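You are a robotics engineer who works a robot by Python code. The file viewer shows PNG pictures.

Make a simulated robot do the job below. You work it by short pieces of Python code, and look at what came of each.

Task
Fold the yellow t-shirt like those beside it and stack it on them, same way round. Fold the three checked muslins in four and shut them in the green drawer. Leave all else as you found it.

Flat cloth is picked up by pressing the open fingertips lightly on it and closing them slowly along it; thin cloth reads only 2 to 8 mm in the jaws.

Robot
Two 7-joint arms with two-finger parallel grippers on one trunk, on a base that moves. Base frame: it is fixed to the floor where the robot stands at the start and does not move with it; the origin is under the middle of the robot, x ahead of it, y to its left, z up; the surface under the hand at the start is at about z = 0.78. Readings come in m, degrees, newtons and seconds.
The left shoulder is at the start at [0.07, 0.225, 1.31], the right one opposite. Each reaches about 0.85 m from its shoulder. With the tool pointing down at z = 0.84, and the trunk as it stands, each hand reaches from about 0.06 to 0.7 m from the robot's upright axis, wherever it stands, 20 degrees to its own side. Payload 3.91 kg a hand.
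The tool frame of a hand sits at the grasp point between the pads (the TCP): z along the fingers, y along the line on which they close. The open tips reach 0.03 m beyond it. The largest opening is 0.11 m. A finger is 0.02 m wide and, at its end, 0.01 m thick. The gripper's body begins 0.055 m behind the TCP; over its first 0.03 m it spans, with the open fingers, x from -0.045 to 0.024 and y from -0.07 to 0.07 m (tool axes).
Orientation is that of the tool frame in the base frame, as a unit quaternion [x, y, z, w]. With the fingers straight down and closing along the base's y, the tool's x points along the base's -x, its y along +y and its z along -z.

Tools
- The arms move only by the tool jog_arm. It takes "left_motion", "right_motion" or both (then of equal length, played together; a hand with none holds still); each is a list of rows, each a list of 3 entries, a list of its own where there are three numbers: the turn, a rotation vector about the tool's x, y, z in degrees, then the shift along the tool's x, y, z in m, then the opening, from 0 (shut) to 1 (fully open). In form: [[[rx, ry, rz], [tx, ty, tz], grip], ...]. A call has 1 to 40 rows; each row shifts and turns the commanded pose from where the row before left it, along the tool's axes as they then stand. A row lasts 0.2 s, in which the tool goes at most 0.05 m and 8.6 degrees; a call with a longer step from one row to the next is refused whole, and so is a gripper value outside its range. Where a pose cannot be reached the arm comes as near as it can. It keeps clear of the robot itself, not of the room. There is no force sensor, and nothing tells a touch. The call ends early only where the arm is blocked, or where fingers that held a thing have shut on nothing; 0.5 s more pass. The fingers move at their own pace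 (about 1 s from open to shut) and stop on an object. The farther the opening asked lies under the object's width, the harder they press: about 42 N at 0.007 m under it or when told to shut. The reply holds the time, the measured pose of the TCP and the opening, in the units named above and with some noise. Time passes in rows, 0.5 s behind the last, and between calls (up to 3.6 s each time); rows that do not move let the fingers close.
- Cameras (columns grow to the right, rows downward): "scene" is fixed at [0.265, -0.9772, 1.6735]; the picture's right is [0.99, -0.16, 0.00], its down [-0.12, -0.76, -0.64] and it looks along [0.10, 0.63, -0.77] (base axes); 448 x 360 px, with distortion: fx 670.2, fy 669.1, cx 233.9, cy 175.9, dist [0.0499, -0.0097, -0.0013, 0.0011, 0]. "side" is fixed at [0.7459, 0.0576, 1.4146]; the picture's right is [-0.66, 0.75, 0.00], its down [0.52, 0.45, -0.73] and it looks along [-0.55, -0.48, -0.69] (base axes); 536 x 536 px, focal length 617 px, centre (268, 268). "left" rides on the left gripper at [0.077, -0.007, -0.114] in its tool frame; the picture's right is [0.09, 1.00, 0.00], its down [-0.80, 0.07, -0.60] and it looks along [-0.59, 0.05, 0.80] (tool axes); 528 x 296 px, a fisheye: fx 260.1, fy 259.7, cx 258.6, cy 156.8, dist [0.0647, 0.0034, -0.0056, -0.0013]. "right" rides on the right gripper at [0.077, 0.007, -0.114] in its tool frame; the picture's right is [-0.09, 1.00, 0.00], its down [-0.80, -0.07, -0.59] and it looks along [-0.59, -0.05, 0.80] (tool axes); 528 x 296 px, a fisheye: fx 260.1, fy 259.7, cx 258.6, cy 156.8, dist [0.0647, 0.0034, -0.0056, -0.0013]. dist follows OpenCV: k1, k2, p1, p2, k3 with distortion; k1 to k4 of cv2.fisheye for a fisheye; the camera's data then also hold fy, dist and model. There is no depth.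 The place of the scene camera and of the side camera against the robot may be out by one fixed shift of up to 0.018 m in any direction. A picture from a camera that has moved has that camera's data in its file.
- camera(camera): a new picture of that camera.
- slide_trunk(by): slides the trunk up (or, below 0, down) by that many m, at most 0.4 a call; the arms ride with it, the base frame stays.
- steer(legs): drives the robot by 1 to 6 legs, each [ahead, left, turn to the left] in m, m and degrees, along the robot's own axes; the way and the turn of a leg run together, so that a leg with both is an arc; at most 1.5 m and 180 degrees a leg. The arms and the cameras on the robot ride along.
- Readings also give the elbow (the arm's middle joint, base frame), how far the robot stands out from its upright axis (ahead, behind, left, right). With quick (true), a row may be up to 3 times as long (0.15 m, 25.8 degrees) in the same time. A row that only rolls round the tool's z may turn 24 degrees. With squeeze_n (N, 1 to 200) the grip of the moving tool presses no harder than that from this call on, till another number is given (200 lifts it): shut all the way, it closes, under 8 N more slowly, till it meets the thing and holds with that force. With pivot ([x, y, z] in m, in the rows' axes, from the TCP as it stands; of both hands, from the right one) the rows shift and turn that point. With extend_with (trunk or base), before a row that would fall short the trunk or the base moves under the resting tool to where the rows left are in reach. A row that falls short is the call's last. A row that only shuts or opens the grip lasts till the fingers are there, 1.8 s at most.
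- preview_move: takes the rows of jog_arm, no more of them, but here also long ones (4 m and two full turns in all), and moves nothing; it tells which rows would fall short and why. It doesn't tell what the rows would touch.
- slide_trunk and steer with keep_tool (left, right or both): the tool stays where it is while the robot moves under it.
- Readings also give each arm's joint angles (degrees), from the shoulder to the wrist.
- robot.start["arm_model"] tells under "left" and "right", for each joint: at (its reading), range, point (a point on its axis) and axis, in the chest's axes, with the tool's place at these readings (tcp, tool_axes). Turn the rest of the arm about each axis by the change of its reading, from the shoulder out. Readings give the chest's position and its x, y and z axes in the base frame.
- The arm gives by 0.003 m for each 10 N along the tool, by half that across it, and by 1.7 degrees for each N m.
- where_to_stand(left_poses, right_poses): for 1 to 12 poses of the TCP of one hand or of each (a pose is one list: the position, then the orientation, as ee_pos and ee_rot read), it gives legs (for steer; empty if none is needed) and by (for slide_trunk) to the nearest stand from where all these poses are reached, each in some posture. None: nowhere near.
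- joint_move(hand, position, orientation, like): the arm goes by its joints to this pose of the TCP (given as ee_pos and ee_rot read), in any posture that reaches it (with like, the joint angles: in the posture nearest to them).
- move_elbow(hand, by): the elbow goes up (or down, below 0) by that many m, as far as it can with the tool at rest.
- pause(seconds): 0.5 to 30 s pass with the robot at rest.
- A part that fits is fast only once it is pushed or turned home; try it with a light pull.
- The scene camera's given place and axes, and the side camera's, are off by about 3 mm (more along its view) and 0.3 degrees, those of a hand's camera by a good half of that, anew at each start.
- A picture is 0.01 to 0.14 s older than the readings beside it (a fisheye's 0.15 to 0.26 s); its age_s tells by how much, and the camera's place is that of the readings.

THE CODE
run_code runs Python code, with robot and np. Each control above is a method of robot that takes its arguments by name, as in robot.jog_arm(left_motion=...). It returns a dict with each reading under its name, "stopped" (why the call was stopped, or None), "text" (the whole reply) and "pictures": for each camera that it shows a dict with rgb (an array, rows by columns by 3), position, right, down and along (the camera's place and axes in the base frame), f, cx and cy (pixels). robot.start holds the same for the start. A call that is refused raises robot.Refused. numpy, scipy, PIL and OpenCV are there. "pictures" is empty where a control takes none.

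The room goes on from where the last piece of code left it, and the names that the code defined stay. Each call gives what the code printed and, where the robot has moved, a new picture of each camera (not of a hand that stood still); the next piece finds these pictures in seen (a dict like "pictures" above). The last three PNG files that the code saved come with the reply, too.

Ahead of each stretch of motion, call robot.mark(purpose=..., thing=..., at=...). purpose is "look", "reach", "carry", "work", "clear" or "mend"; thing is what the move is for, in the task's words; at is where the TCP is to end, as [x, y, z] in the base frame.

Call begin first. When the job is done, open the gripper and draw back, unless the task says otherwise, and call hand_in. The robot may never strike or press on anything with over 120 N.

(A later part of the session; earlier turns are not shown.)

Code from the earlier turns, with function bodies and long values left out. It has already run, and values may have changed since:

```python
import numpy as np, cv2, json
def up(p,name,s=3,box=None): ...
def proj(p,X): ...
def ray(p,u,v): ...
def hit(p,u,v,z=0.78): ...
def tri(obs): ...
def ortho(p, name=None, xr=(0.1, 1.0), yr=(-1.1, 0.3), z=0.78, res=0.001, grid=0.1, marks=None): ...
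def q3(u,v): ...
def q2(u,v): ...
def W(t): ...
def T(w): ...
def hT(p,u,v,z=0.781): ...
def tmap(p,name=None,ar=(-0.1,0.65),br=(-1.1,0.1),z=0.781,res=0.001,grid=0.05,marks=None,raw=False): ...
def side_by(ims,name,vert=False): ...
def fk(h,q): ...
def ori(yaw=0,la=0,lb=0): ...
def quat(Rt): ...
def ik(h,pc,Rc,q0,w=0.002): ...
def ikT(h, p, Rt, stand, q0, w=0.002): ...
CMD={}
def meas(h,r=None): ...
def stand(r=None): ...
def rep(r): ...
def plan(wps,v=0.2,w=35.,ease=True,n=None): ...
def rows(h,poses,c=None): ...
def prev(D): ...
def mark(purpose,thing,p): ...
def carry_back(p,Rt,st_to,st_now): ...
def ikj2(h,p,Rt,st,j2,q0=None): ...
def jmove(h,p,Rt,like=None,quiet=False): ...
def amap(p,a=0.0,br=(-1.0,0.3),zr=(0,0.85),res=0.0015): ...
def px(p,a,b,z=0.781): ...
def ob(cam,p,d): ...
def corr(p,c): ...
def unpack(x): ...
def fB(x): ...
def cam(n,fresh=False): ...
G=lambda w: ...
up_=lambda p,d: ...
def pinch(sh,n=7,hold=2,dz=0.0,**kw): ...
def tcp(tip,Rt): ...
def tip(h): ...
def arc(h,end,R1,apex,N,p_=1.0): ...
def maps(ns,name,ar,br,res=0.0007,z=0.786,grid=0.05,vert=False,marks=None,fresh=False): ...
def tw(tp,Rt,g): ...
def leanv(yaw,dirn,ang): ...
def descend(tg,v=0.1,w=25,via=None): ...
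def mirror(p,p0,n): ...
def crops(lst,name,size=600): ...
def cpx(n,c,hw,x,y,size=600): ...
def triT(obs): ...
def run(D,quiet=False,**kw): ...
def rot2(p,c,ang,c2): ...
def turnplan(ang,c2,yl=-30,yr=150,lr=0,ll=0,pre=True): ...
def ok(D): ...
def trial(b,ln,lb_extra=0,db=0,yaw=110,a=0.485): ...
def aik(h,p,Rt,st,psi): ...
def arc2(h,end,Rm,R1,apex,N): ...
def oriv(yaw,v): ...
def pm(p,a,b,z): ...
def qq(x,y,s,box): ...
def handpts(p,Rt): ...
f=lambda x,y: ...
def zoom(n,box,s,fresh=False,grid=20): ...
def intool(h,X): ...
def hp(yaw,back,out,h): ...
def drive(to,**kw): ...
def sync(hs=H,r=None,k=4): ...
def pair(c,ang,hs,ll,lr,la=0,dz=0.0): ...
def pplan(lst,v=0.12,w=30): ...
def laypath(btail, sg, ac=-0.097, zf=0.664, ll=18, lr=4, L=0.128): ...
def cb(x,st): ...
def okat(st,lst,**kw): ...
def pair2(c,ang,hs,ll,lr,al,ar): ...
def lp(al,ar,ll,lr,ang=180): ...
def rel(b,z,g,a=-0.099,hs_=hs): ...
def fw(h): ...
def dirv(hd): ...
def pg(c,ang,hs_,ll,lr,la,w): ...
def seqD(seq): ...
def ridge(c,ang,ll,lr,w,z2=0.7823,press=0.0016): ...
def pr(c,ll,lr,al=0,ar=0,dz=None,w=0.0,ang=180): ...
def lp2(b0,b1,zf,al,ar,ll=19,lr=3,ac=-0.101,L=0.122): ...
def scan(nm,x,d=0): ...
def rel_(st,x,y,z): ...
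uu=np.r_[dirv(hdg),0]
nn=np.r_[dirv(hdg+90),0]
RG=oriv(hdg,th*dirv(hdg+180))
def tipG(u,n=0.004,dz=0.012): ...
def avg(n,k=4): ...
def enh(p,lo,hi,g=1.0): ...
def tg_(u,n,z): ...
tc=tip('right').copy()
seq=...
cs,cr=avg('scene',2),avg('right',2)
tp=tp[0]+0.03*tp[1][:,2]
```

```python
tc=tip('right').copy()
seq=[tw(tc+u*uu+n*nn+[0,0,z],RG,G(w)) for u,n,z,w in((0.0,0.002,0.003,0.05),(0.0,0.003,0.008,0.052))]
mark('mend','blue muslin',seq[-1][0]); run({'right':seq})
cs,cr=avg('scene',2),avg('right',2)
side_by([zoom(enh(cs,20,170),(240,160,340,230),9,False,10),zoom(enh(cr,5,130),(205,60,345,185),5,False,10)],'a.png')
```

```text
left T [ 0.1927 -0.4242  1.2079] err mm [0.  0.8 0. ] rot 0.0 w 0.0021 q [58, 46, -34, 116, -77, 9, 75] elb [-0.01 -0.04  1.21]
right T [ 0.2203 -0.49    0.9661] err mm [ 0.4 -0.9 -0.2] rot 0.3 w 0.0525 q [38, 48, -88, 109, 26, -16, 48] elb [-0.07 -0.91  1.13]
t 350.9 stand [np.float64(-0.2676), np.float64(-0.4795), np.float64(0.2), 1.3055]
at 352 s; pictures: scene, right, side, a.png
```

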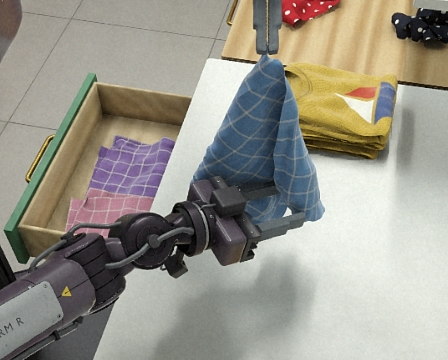

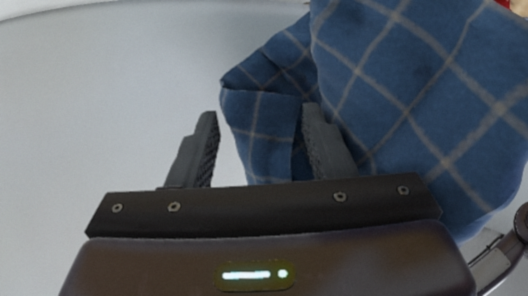

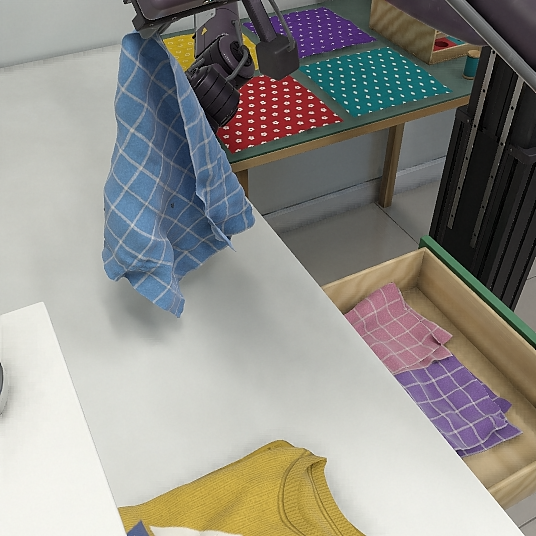

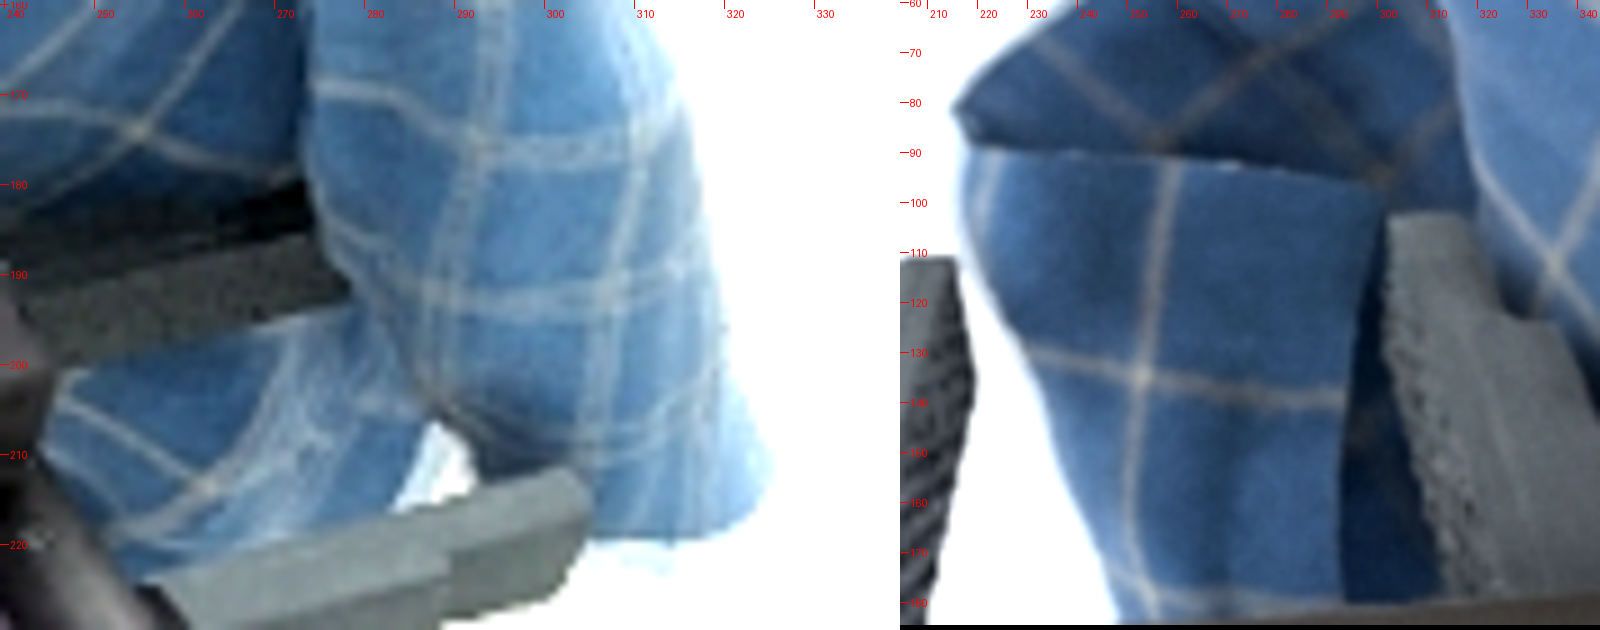

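```python
cs,cr=avg('scene',2),avg('right',2)
side_by([zoom(enh(cs,20,170),(250,160,340,230),10,False,10),zoom(enh(cr,5,130),(205,60,345,185),6,False,10)],'a.png')
```

```text
at 352 s; pictures: a.png
```

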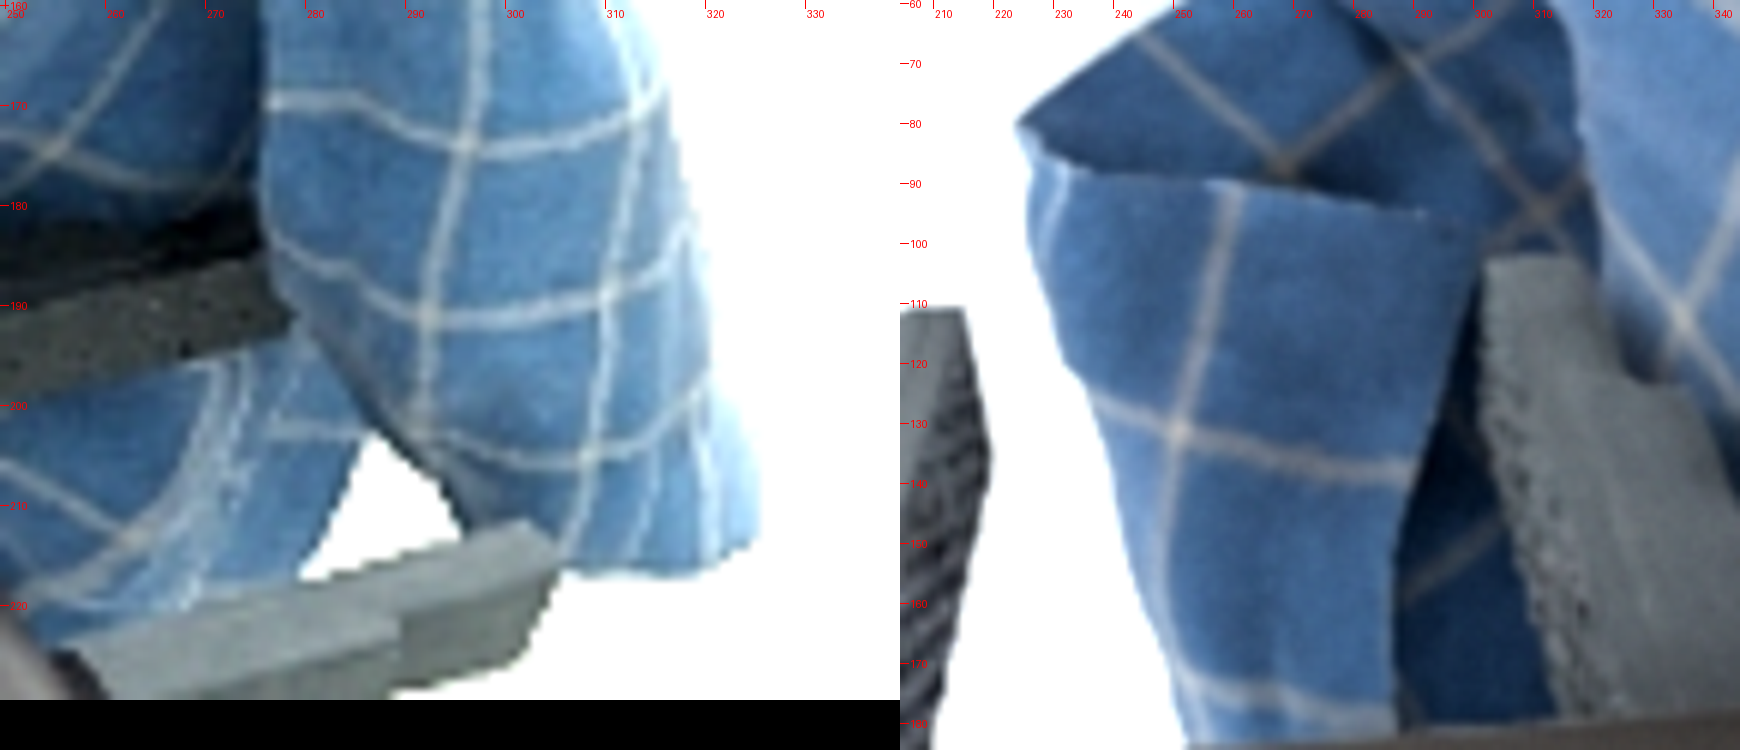

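```python
tc=tip('right').copy()
seq=[tw(tc+u*uu+n*nn+[0,0,z],RG,G(0.052)) for u,n,z in((0.0,0.001,-0.005),(0.002,0.003,-0.012),(0.004,0.004,-0.017))]
run({'right':seq})
robot.camera(camera='scene')
cs,cr=avg('scene',2),avg('right',2)
side_by([zoom(enh(cs,20,170),(250,160,340,230),10,False,10),zoom(enh(cr,5,130),(205,60,345,185),6,False,10)],'a.png')
```

```text
left T [ 0.1926 -0.4242  1.208 ] err mm [-0.1  0.7  0.1] rot 0.0 w 0.0021 q [58, 46, -34, 116, -77, 9, 75] elb [-0.01 -0.04  1.21]
right T [ 0.2204 -0.4845  0.9487] err mm [ 0.  -1.  -0.6] rot 0.3 w 0.0525 q [36, 45, -89, 106, 27, -14, 47] elb [-0.07 -0.9   1.12]
t 353.3 stand [np.float64(-0.2676), np.float64(-0.4795), np.float64(0.2), 1.3056]
at 354 s; pictures: scene, right, side, a.png
```

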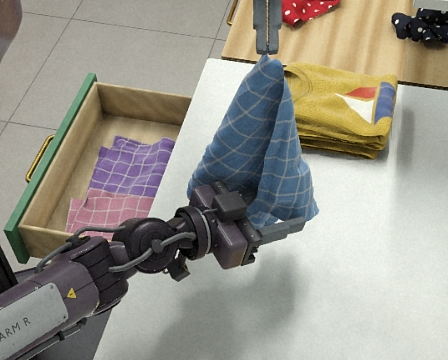

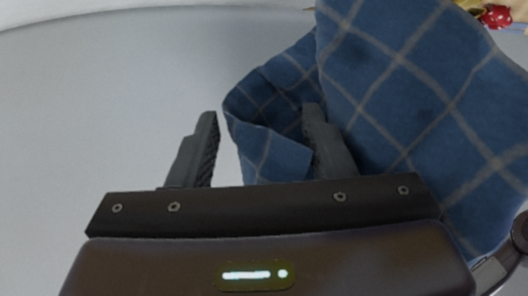

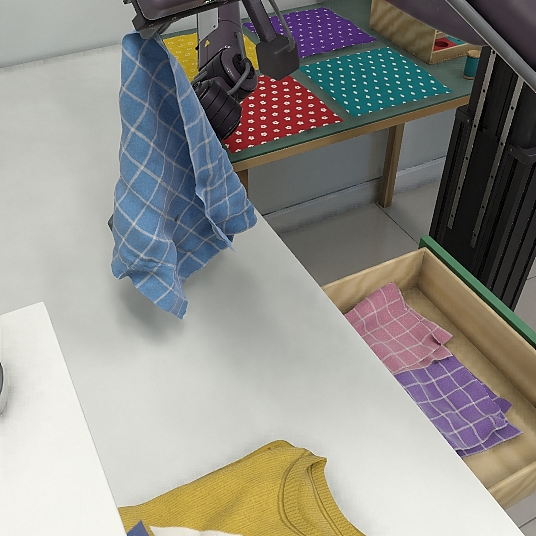

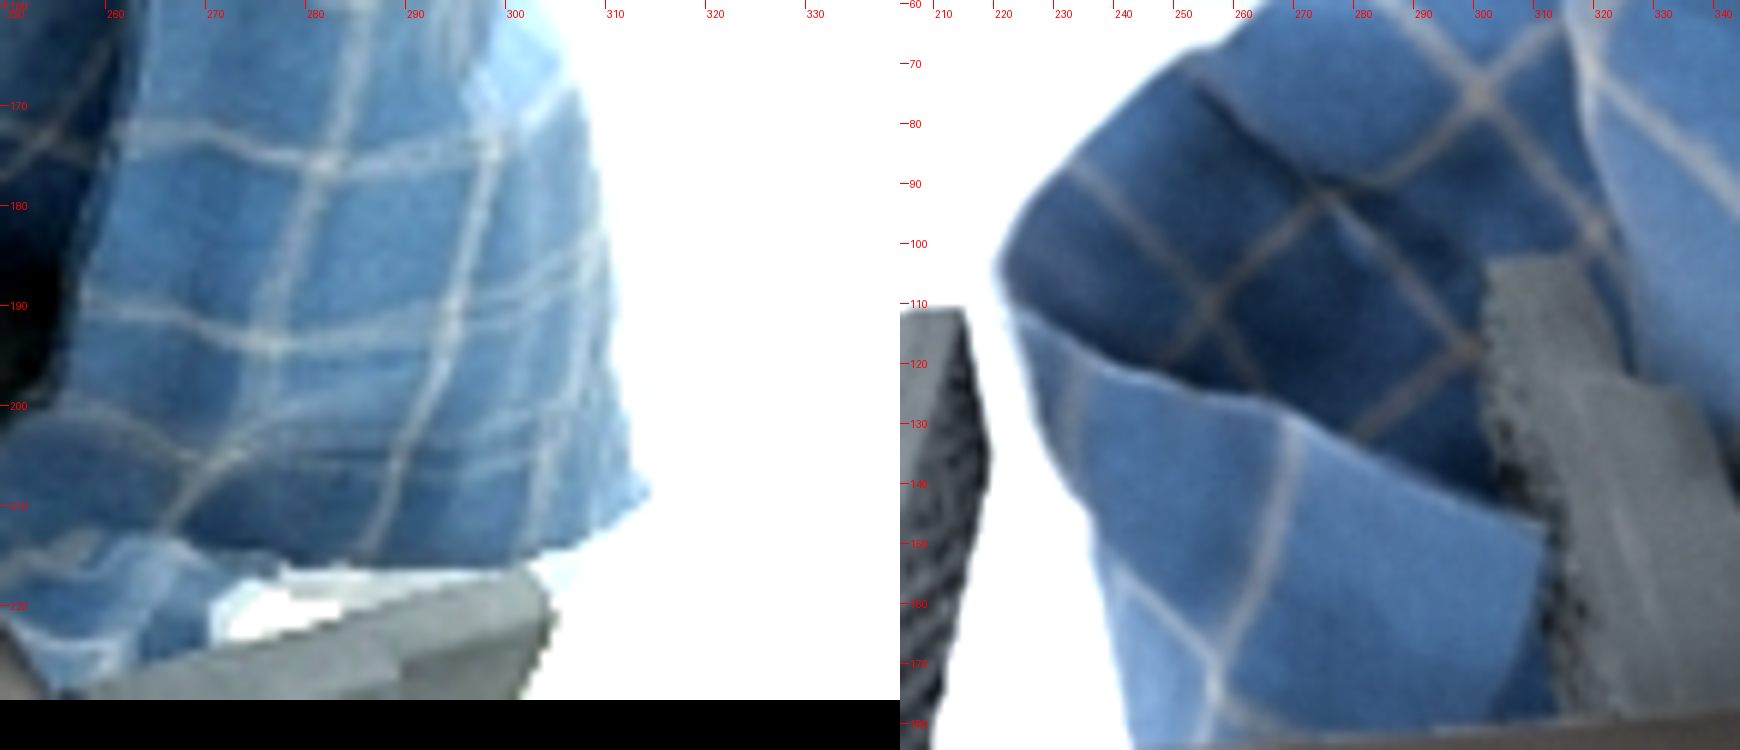

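```python
cs,cr=avg('scene',2),avg('right',2)
side_by([zoom(enh(cs,20,170),(225,170,315,235),10,False,10),zoom(enh(cr,5,130),(205,80,345,190),6,False,10)],'a.png')
tp=meas('right'); tp=tp[0]+0.03*tp[1][:,2]; print('tip',tp.round(4))
for nm,s_,r_ in(('corner',(246,208),(312,147)),('bot1',(266,212),(269,128)),('x11',(271,205.5),(257,174)),('bot2',(286,215.5),(235,120))):
    X,res=triT([(cs,*s_),(cr,*r_)]); d=X-tp; print(nm,X,res.max().round(4),'u,n,z',round(d@uu,4),round(d@nn,4),round(d[2],4),intool('right',X))
```

```text
tip [ 0.2426 -0.4657  0.9414]
corner [ 0.1826 -0.4832  0.9407] 0.0014 u,n,z -0.0572 0.0252 -0.0007 [ 0.0146  0.0254 -0.0252]
bot1 [ 0.2108 -0.4824  0.9375] 0.002 u,n,z -0.0351 0.0077 -0.0039 [ 0.0123  0.0078 -0.0031]
x11 [ 0.2175 -0.4886  0.963 ] 0.0012 u,n,z -0.034 -0.0014 0.0216 [-0.0127 -0.0012 -0.0082]
bot2 [ 0.2389 -0.4834  0.9374] 0.0028 u,n,z -0.0142 -0.0112 -0.004 [ 0.0073 -0.0111  0.0171]
at 355 s; pictures: a.png
```

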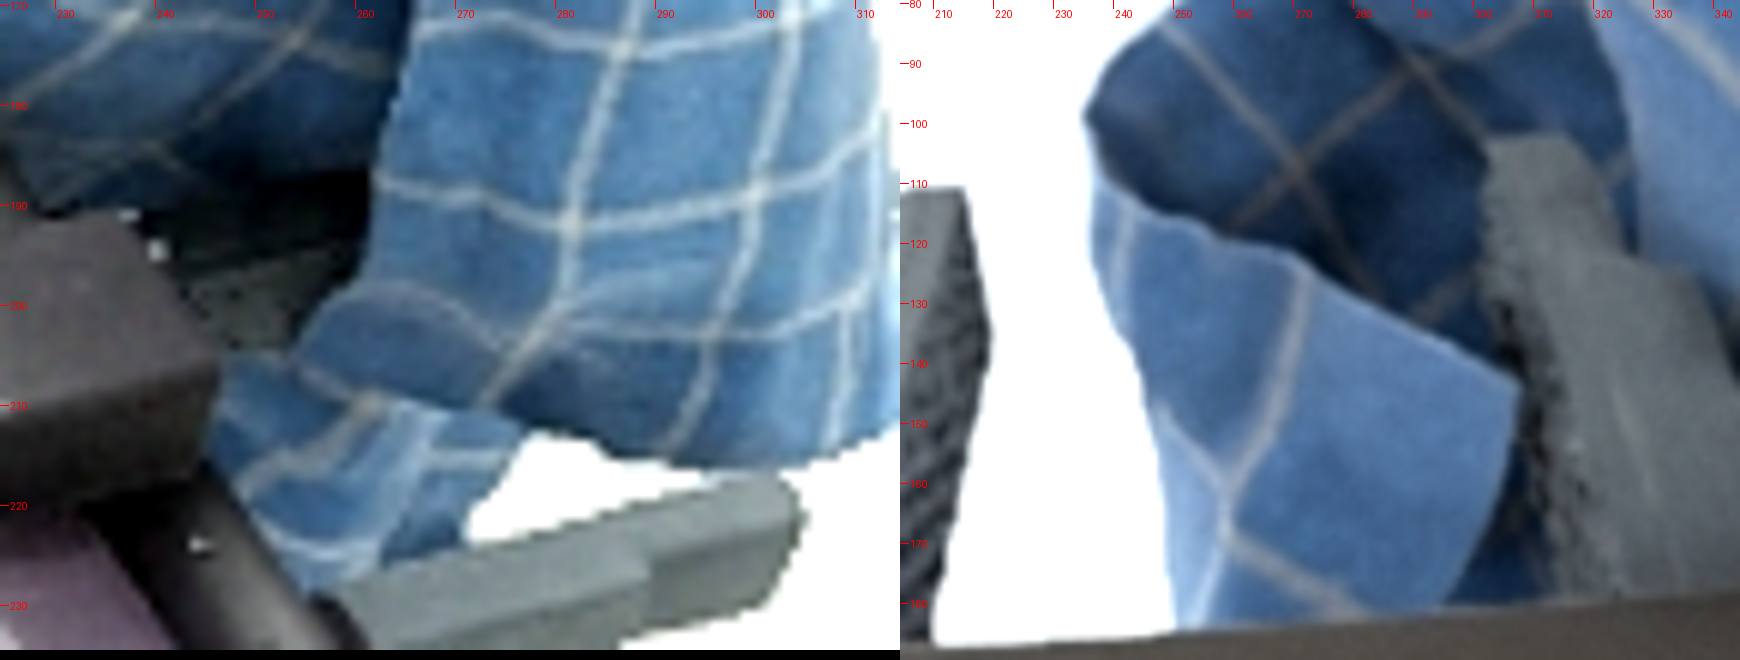

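```python
for nm,s_,r_ in(('corner',(253.5,205),(307.5,143.5)),('bot1',(272,210.3),(271.5,123)),('x11',(278,202.5),(259,168)),('bot2',(291,215),(243,115))):
    X,res=triT([(cs,*s_),(cr,*r_)]); d=X-tp; print(nm,X,res.max().round(4),'u,n,z',round(d@uu,4),round(d@nn,4),round(d[2],4),intool('right',X))
```

```text
corner [ 0.1914 -0.4768  0.9426] 0.0008 u,n,z -0.0464 0.0244 0.0012 [ 0.0101  0.0246 -0.0151]
bot1 [ 0.2173 -0.4762  0.9368] 0.0009 u,n,z -0.0261 0.0082 -0.0046 [0.0108 0.0084 0.0058]
x11 [ 0.2254 -0.4816  0.9639] 0.0006 u,n,z -0.0234 -0.0011 0.0225 [-0.0161 -0.001   0.0018]
bot2 [ 0.2438 -0.4767  0.9353] 0.0002 u,n,z -0.0062 -0.0092 -0.0061 [ 0.0074 -0.0092  0.0255]
at 355 s; pictures: none, as the robot has not moved
```

```python
tc=tip('right').copy()
seq=[tw(tc+u*uu+n*nn+[0,0,z],RG,G(0.052)) for u,n,z in((-0.004,0.003,0.001),(-0.014,0.005,0.005),(-0.023,0.005,0.008),(-0.027,0.005,0.009))]
run({'right':seq})
robot.camera(camera='scene'); robot.camera(camera='scene')
cs,cr=avg('scene',2),avg('right',2)
side_by([zoom(enh(cs,20,170),(225,170,315,235),10,False,10),zoom(enh(cr,5,130),(205,70,345,180),6,False,10)],'a.png')
```

```text
left T [ 0.1928 -0.4242  1.2078] err mm [ 0.1  0.8 -0.1] rot 0.0 w 0.0021 q [58, 46, -35, 116, -77, 9, 75] elb [-0.01 -0.04  1.21]
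right T [ 0.1963 -0.498   0.9578] err mm [-0.2 -1.  -0.5] rot 0.3 w 0.0525 q [34, 50, -89, 112, 29, -15, 45] elb [-0.08 -0.92  1.13]
t 356.3 stand [np.float64(-0.2676), np.float64(-0.4795), np.float64(0.2), 1.3056]
at 357 s; pictures: scene, right, side, a.png
```

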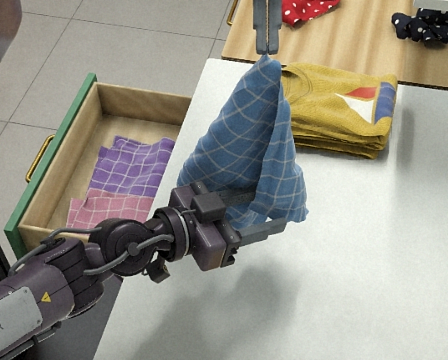

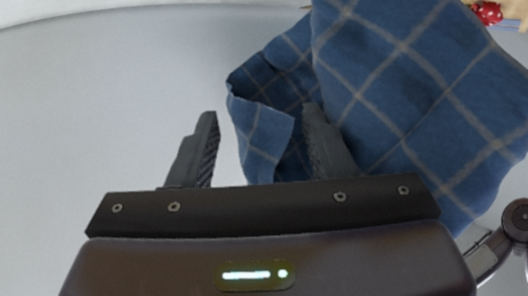

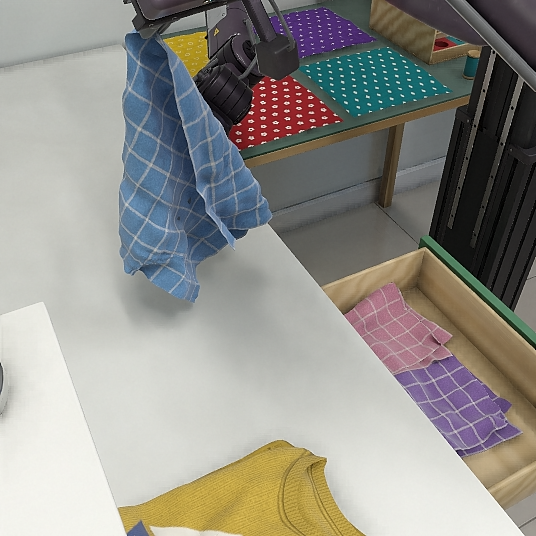

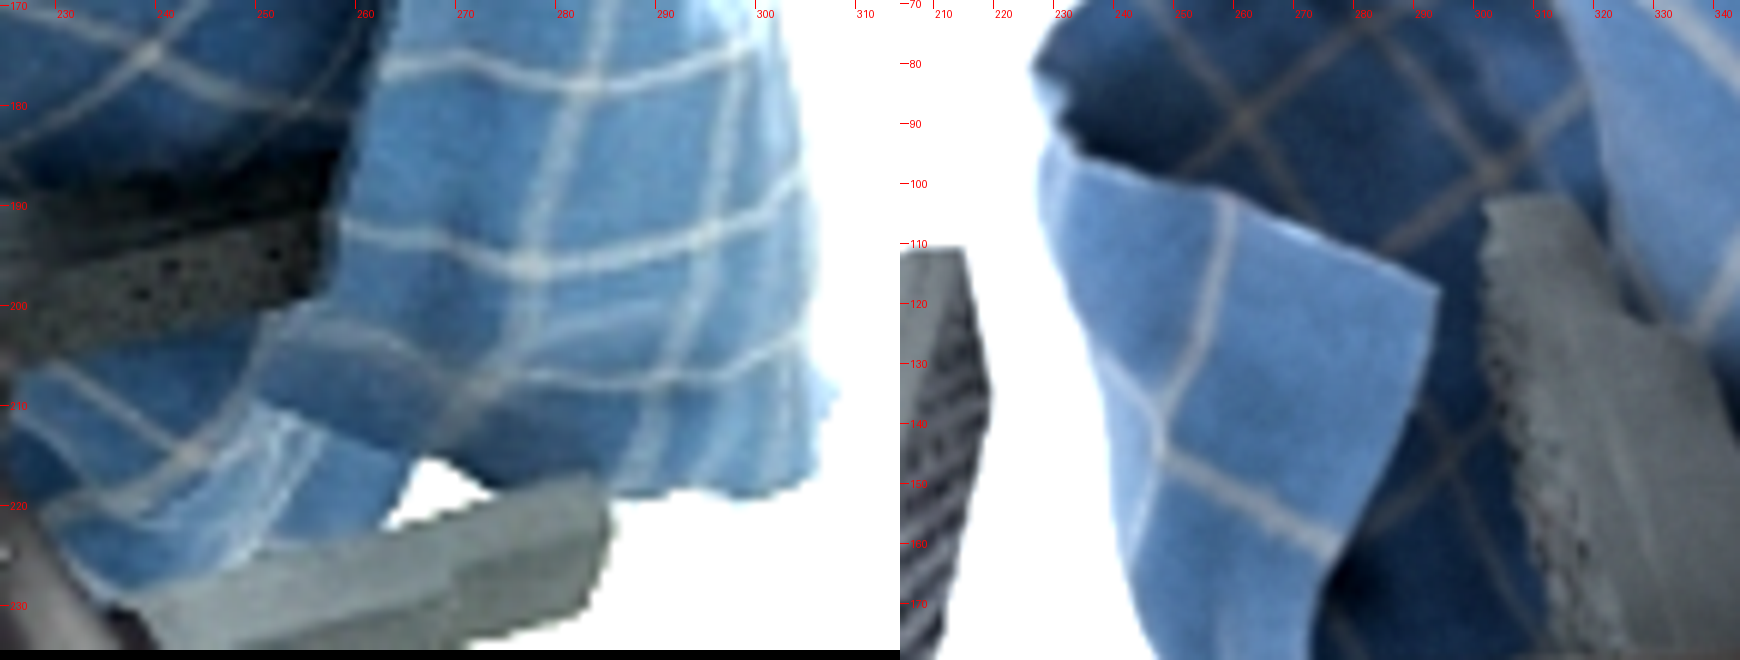

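```python
tp=meas('right'); tp=tp[0]+0.03*tp[1][:,2]
Xs=[]
for nm,s_,r_ in(('corner',(248.5,208.5),(294.5,117.5)),('edge1',(254,201.5),(277,161)),('bot1',(268,215),(259,102)),('x11',(274,207),(248,144))):
    X,res=triT([(cs,*s_),(cr,*r_)]); Xs.append(intool('right',X)); print(nm,X,res.max().round(4),Xs[-1])
dep=0.03-Xs[0][2]; print('depth',dep)
if 0.016<dep<0.034:
    tc=tip('right').copy(); du=min(0.0,0.022-dep)
    seq=[tw(tc+(du*uu+0.003*nn)*min(1,i/3),RG,G(0.052*(1-i/6))) for i in range(1,7)]; seq+=[seq[-1]]
    mark('reach','blue muslin',seq[-1][0])
    try: run({'right':seq})
    except RuntimeError: run({'right':[(CMD['right'][0],CMD['right'][1],0.0)]})
    cs,cr=avg('scene',2),avg('right',2)
    side_by([zoom(enh(cs,20,170),(225,170,315,235),10,False,10),zoom(enh(cr,5,130),(205,70,345,180),6,False,10)],'a.png')
```

```text
corner [ 0.1848 -0.483   0.9425] 0.0006 [0.0146 0.0189 0.0046]
edge1 [ 0.1934 -0.4893  0.968 ] 0.0003 [-0.0107  0.0085  0.0009]
bot1 [ 0.2125 -0.4839  0.9366] 0.0005 [0.0153 0.0003 0.026 ]
x11 [ 0.2207 -0.4891  0.9637] 0.0005 [-0.0117 -0.009   0.0222]
depth 0.0254
left T [ 0.1926 -0.4242  1.2079] err mm [-0.1  0.7  0. ] rot 0.0 w 0.0021 q [58, 46, -34, 116, -77, 9, 75] elb [-0.01 -0.04  1.21]
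right T [ 0.1923 -0.4983  0.9582] err mm [ 0.3 -1.4 -0.1] rot 0.1 w 0.0018 q [34, 50, -90, 112, 30, -15, 44] elb [-0.09 -0.92  1.13]
t 359.9 stand [np.float64(-0.2676), np.float64(-0.4795), np.float64(0.2), 1.3056]
at 361 s; pictures: scene, right, side, a.png
```

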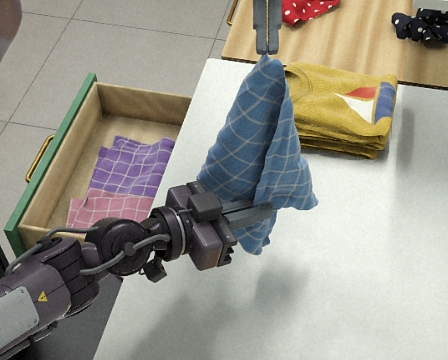

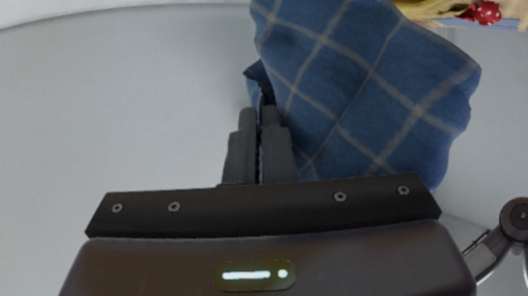

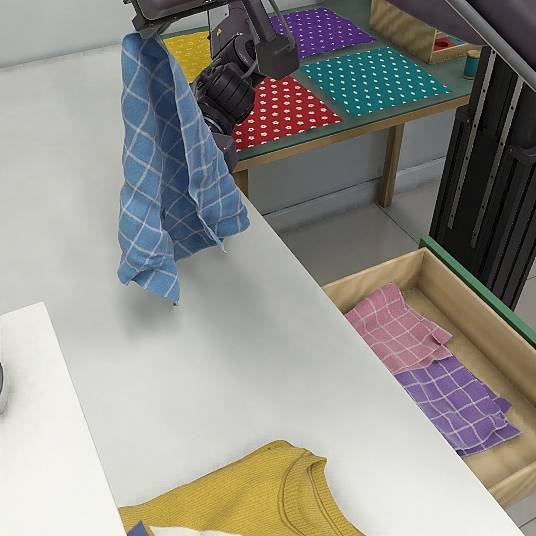

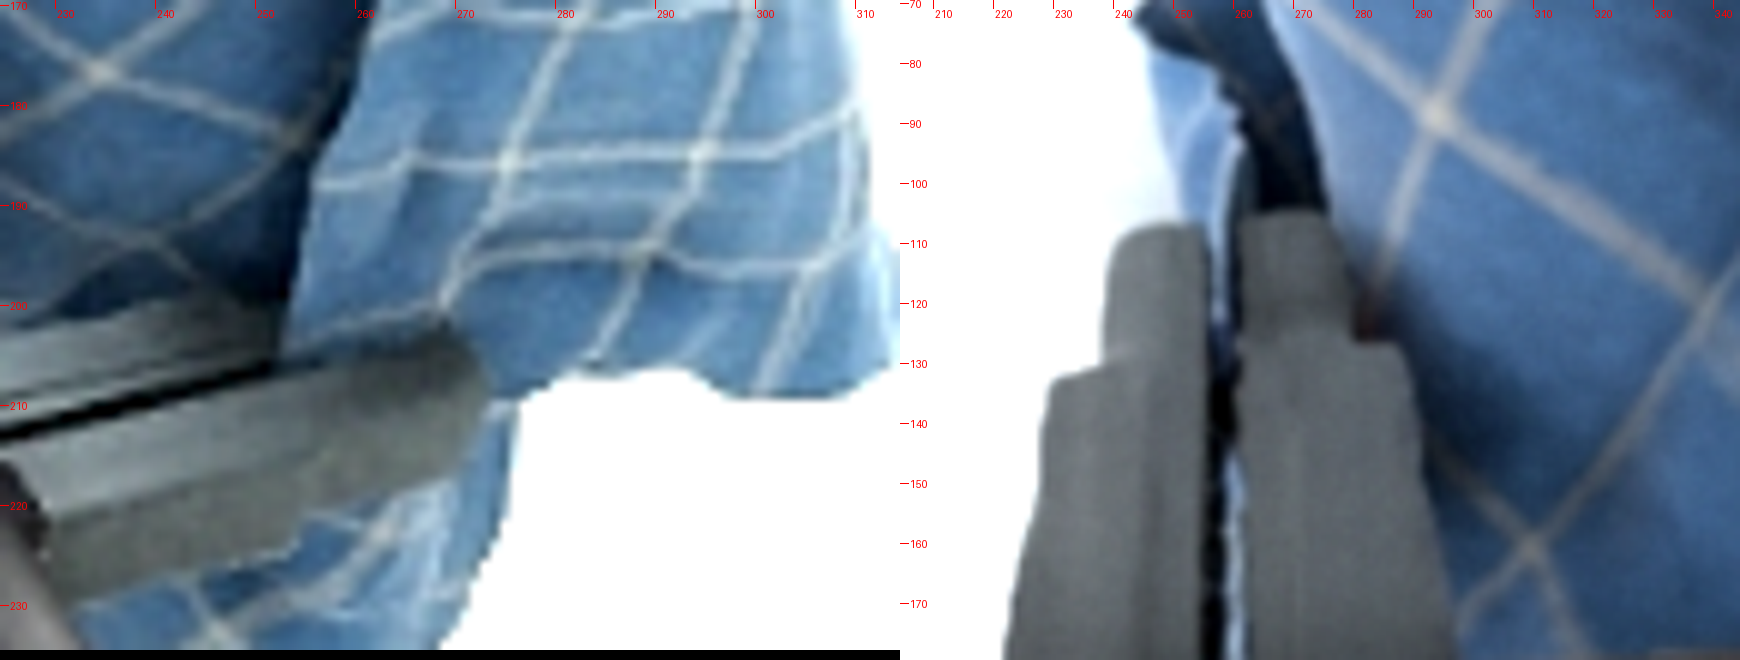

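```python
tL,tR=tip('left').copy(),tip('right').copy(); print(tL,tR,np.linalg.norm(tL-tR))
bc=-0.50; hsB=0.1215
def rp(Lp,phi,r,da): return np.array(Lp)+[da,-r*np.sin(np.radians(phi)),-r*np.cos(np.radians(phi))]
L1=[0.19,-0.43,1.187]; L2=[0.17,-0.405,1.18]; L3=[0.145,-0.388,1.15]
lst=[(tw(L1,oriv(-81,49*dirv(101)),0),tw(rp(L1,24,0.236,0.008),oriv(55,66*dirv(233)),0)),
     (tw(L2,oriv(-85,45*dirv(101)),0),tw(rp(L2,48,0.236,0.002),oriv(75,48*dirv(248)),0)),
     (tw(L3,oriv(-88,41*dirv(101)),0),tw(rp(L3,73,0.238,0.0),oriv(87,33*dirv(252)),0)),
     pair([0.115,bc,1.095],90,hsB,36,24,-10)]
D=pplan(lst,v=0.15,w=35); r=ok(D); print(r,len(D['left']))
print(np.round([np.linalg.norm((l[0]+0.03*l[1][:,2])-(x[0]+0.03*x[1][:,2])) for l,x in zip(D['left'],D['right'])],3))
if r[0]:
    mark('work','blue muslin',lst[-1][1][0]); run(D)
    side_by([zoom('scene',(130,60,350,360),3,True,20),zoom('side',(60,0,320,330),3,True,20)],'a.png')
```

```text
[ 0.19763375 -0.44803961  1.18938998] [ 0.21427542 -0.47819204  0.951     ] 0.24086489245290596
(True, 'every row is in reach') 13
[0.24  0.238 0.236 0.236 0.235 0.235 0.236 0.236 0.236 0.238 0.239 0.241 0.243]
left T [ 0.1104 -0.3604  1.1187] err mm [ 0.2  0.5 -0.1] rot 0.1 w 0.0021 q [61, 70, -52, 135, -68, 8, 65] elb [-0.09  0.02  1.26]
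right T [ 0.1098 -0.6345  1.1223] err mm [-0.2 -0.9  0.3] rot 0.2 w 0.0018 q [85, 71, -71, 136, -75, 10, 67] elb [-0.09 -0.98  1.3 ]
t 363.7 stand [np.float64(-0.2676), np.float64(-0.4795), np.float64(0.2), 1.3053]
at 364 s; pictures: scene, right, left, side, a.png
```

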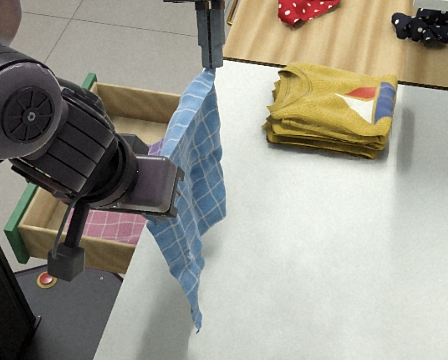

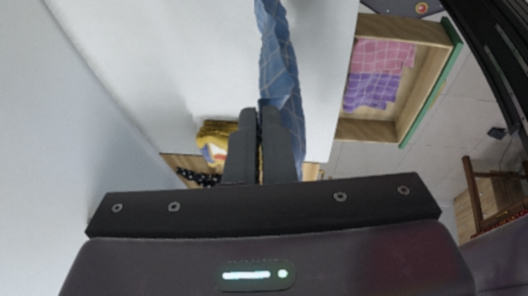

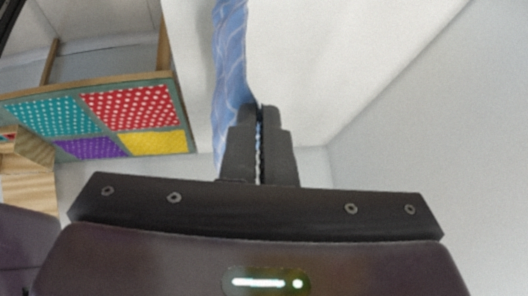

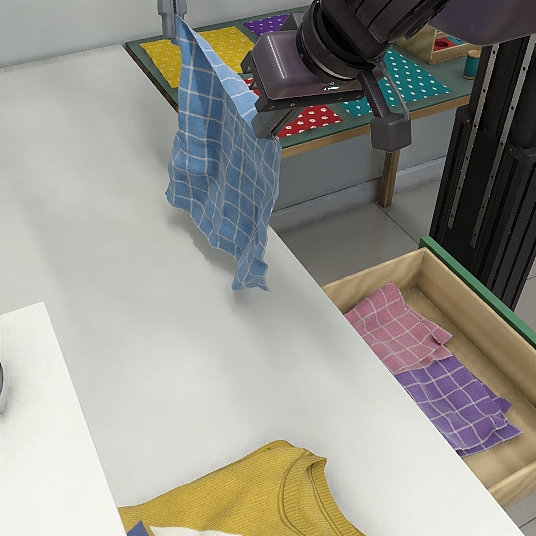

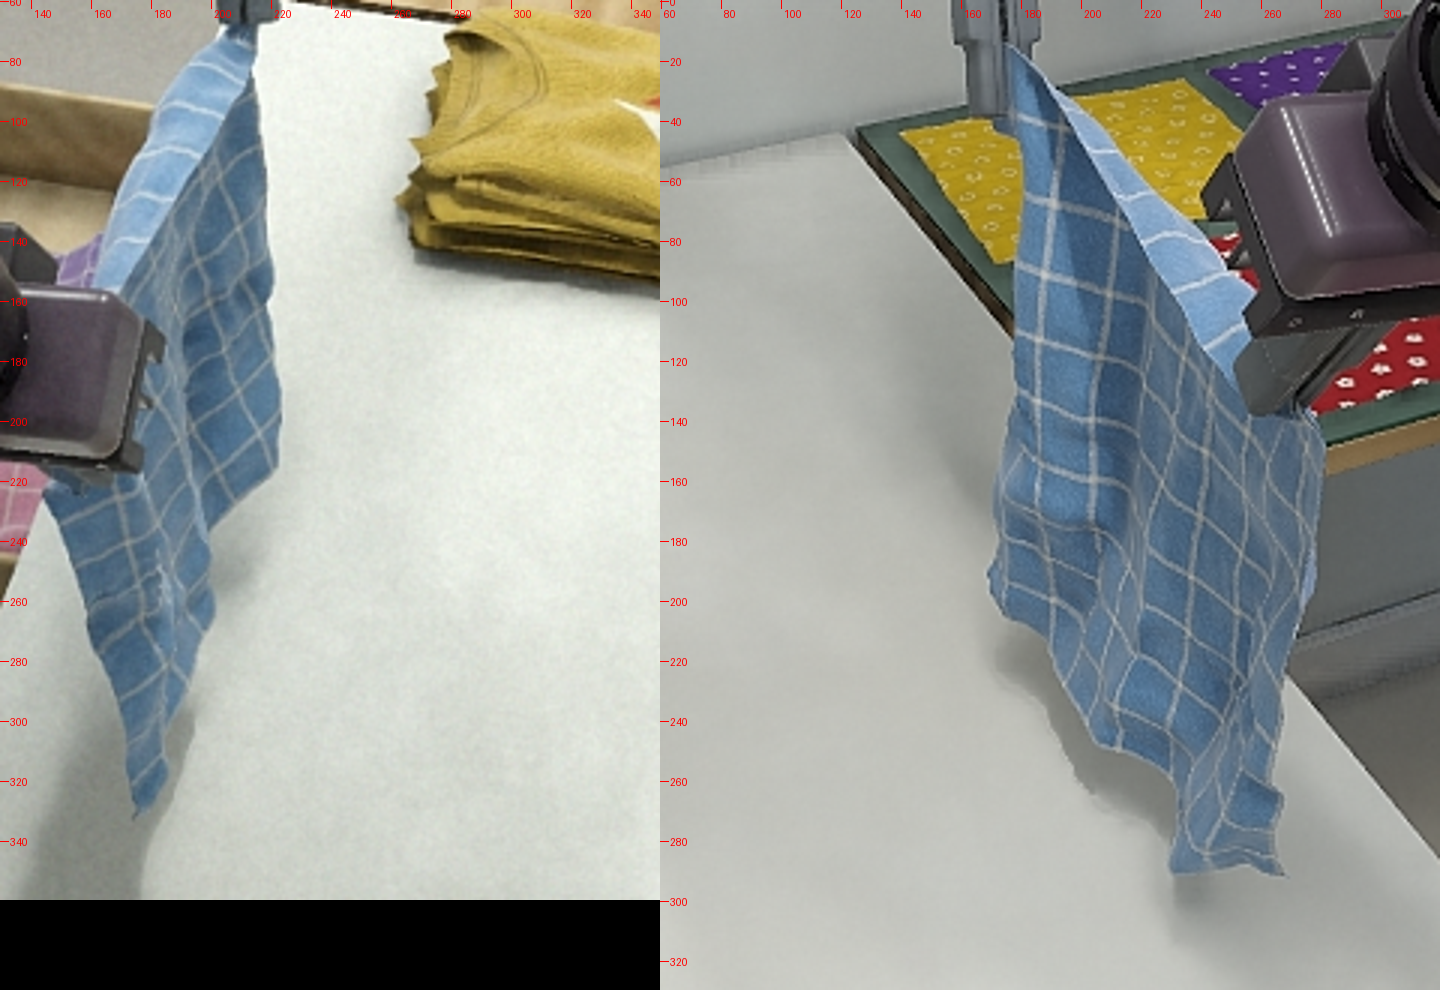

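```python
lst=[pair([0.112,bc,1.052],90,hsB,34,22,-9),pair([0.135,bc,1.033],90,hsB,33,20,-7),pair([0.197,bc,0.99],90,hsB,30,17,-6),pair([0.27,bc,0.92],90,0.122,26,12,-7),pair([0.335,bc,0.855],90,0.122,22,8,-11),pair([0.385,bc,0.833],90,0.122,20,6,-20)]
D=pplan(lst,v=0.14); r=ok(D); print(r,len(D['left']))
print(handpts(*lst[-1][0][:2])[8:].round(3)[[4,6]],handpts(*lst[-2][0][:2])[8:].round(3)[[4,6]])
if r[0]:
    mark('work','blue muslin',[0.385,bc,0.86]); run(D)
    maps(['scene','side','left','right'],'a.png',(0.06,0.44),(-0.70,-0.31),res=0.0009,z=0.784,fresh=True)
    side_by([zoom('side',(100,200,300,400),4,True,20),zoom('scene',(170,180,400,360),4,True,20)],'b.png')
```

```text
(True, 'every row is in reach') 17
[[ 0.323 -0.236  0.892]
 [ 0.38  -0.233  0.912]] [[ 0.287 -0.232  0.918]
 [ 0.346 -0.23   0.929]]
left T [ 0.3754 -0.3688  0.8601] err mm [ 0.4 -0.8  0.7] rot 0.1 w 0.0021 q [60, 26, -77, 58, -47, -10, 18] elb [ 0.04 -0.14  1.17]
right T [ 0.3754 -0.6266  0.8609] err mm [ 0.6 -1.6 -0.1] rot 0.4 w 0.0018 q [72, 25, -97, 59, -48, -13, 31] elb [ 0.06 -0.81  1.22]
t 370.8 stand [np.float64(-0.2676), np.float64(-0.4795), np.float64(0.2), 1.3057]
at 371 s; pictures: scene, right, left, side, a.png, b.png
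```

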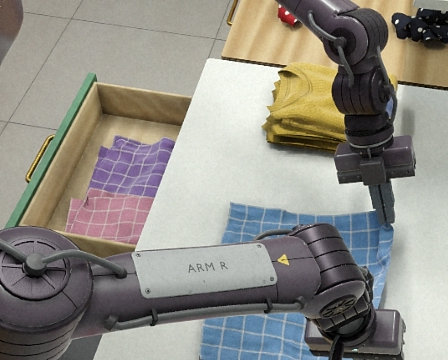

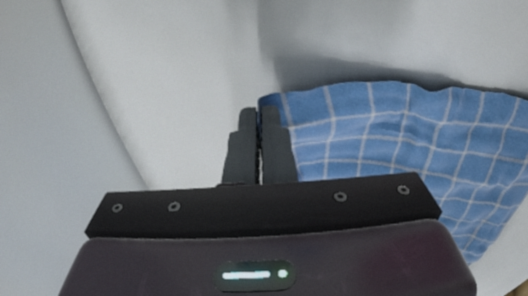

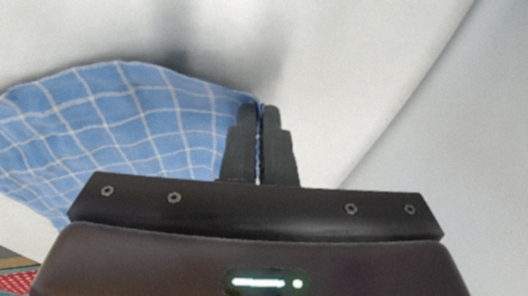

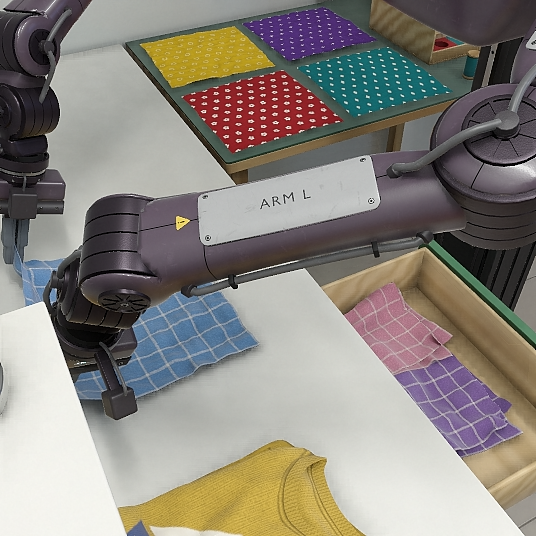

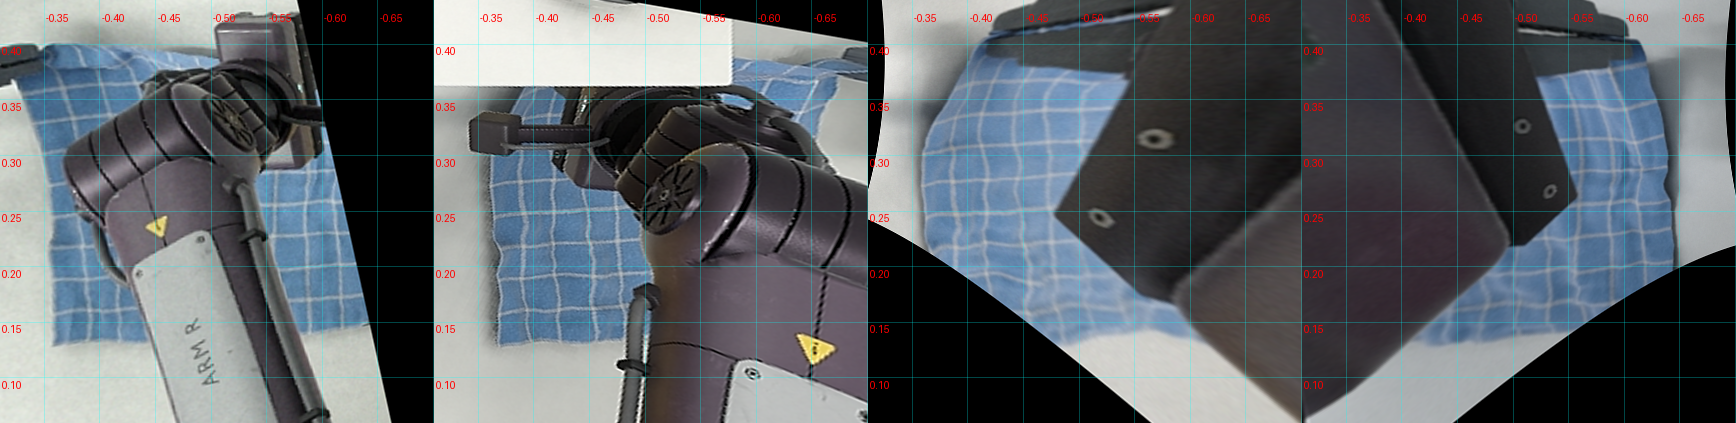

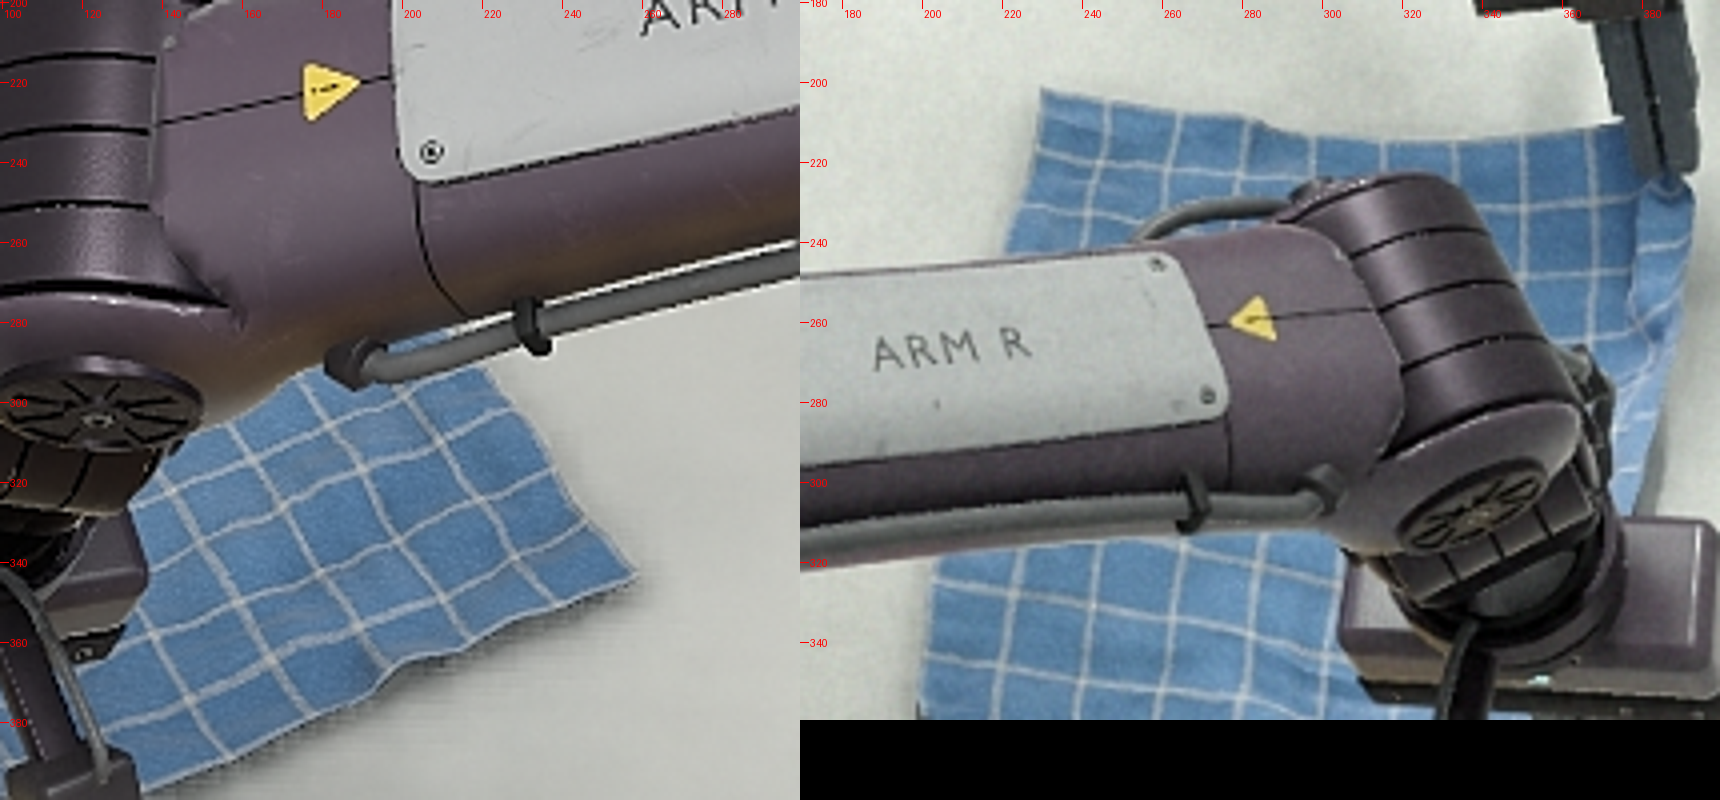

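```python
hsB=0.122
lst=[pair([0.36,-0.501,0.864],90.5,hsB,20,6,-23),pair([0.315,-0.502,0.884],91,hsB,19,6,-24),pair([0.26,-0.503,0.882],92,hsB,19,6,-25),pair([0.21,-0.5035,0.857],93,hsB,18,5,-27),pair([0.178,-0.5035,0.822],94,hsB,17,5,-29),pair([0.166,-0.5035,0.80],94,hsB,16,5,-30)]
D=pplan(lst,v=0.11,w=22); r=ok(D); print(r,len(D['left']))
print(handpts(*lst[-1][0][:2])[8:].round(3)[[4,6]],handpts(*lst[-2][0][:2])[8:].round(3)[[4,6]])
if r[0]:
    mark('work','blue muslin',[0.15,bc,0.825]); run(D)
    maps(['scene','side','left','right'],'a.png',(0.07,0.34),(-0.70,-0.31),res=0.0009,z=0.786,fresh=True)
    side_by([zoom('left',(170,30,400,190),4,True,20),zoom('right',(120,30,350,190),4,True,20)],'b.png')
```

```text
(True, 'every row is in reach') 15
[[ 0.071 -0.252  0.856]
 [ 0.122 -0.244  0.885]] [[ 0.085 -0.251  0.877]
 [ 0.137 -0.243  0.905]]
left T [ 0.1424 -0.3757  0.8255] err mm [ 0.2 -0.8  0.6] rot 0.3 w 0.0021 q [40, 51, -91, 110, -10, -46, 17] elb [-0.07 -0.03  1.15]
right T [ 0.1597 -0.6301  0.8259] err mm [-0.1 -1.4  0. ] rot 0.2 w 0.0018 q [61, 51, -111, 110, -19, -45, 26] elb [-0.03 -0.92  1.2 ]
t 375.0 stand [np.float64(-0.2676), np.float64(-0.4795), np.float64(0.2), 1.3064]
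at 375 s; pictures: scene, right, left, side, a.png, b.png
```

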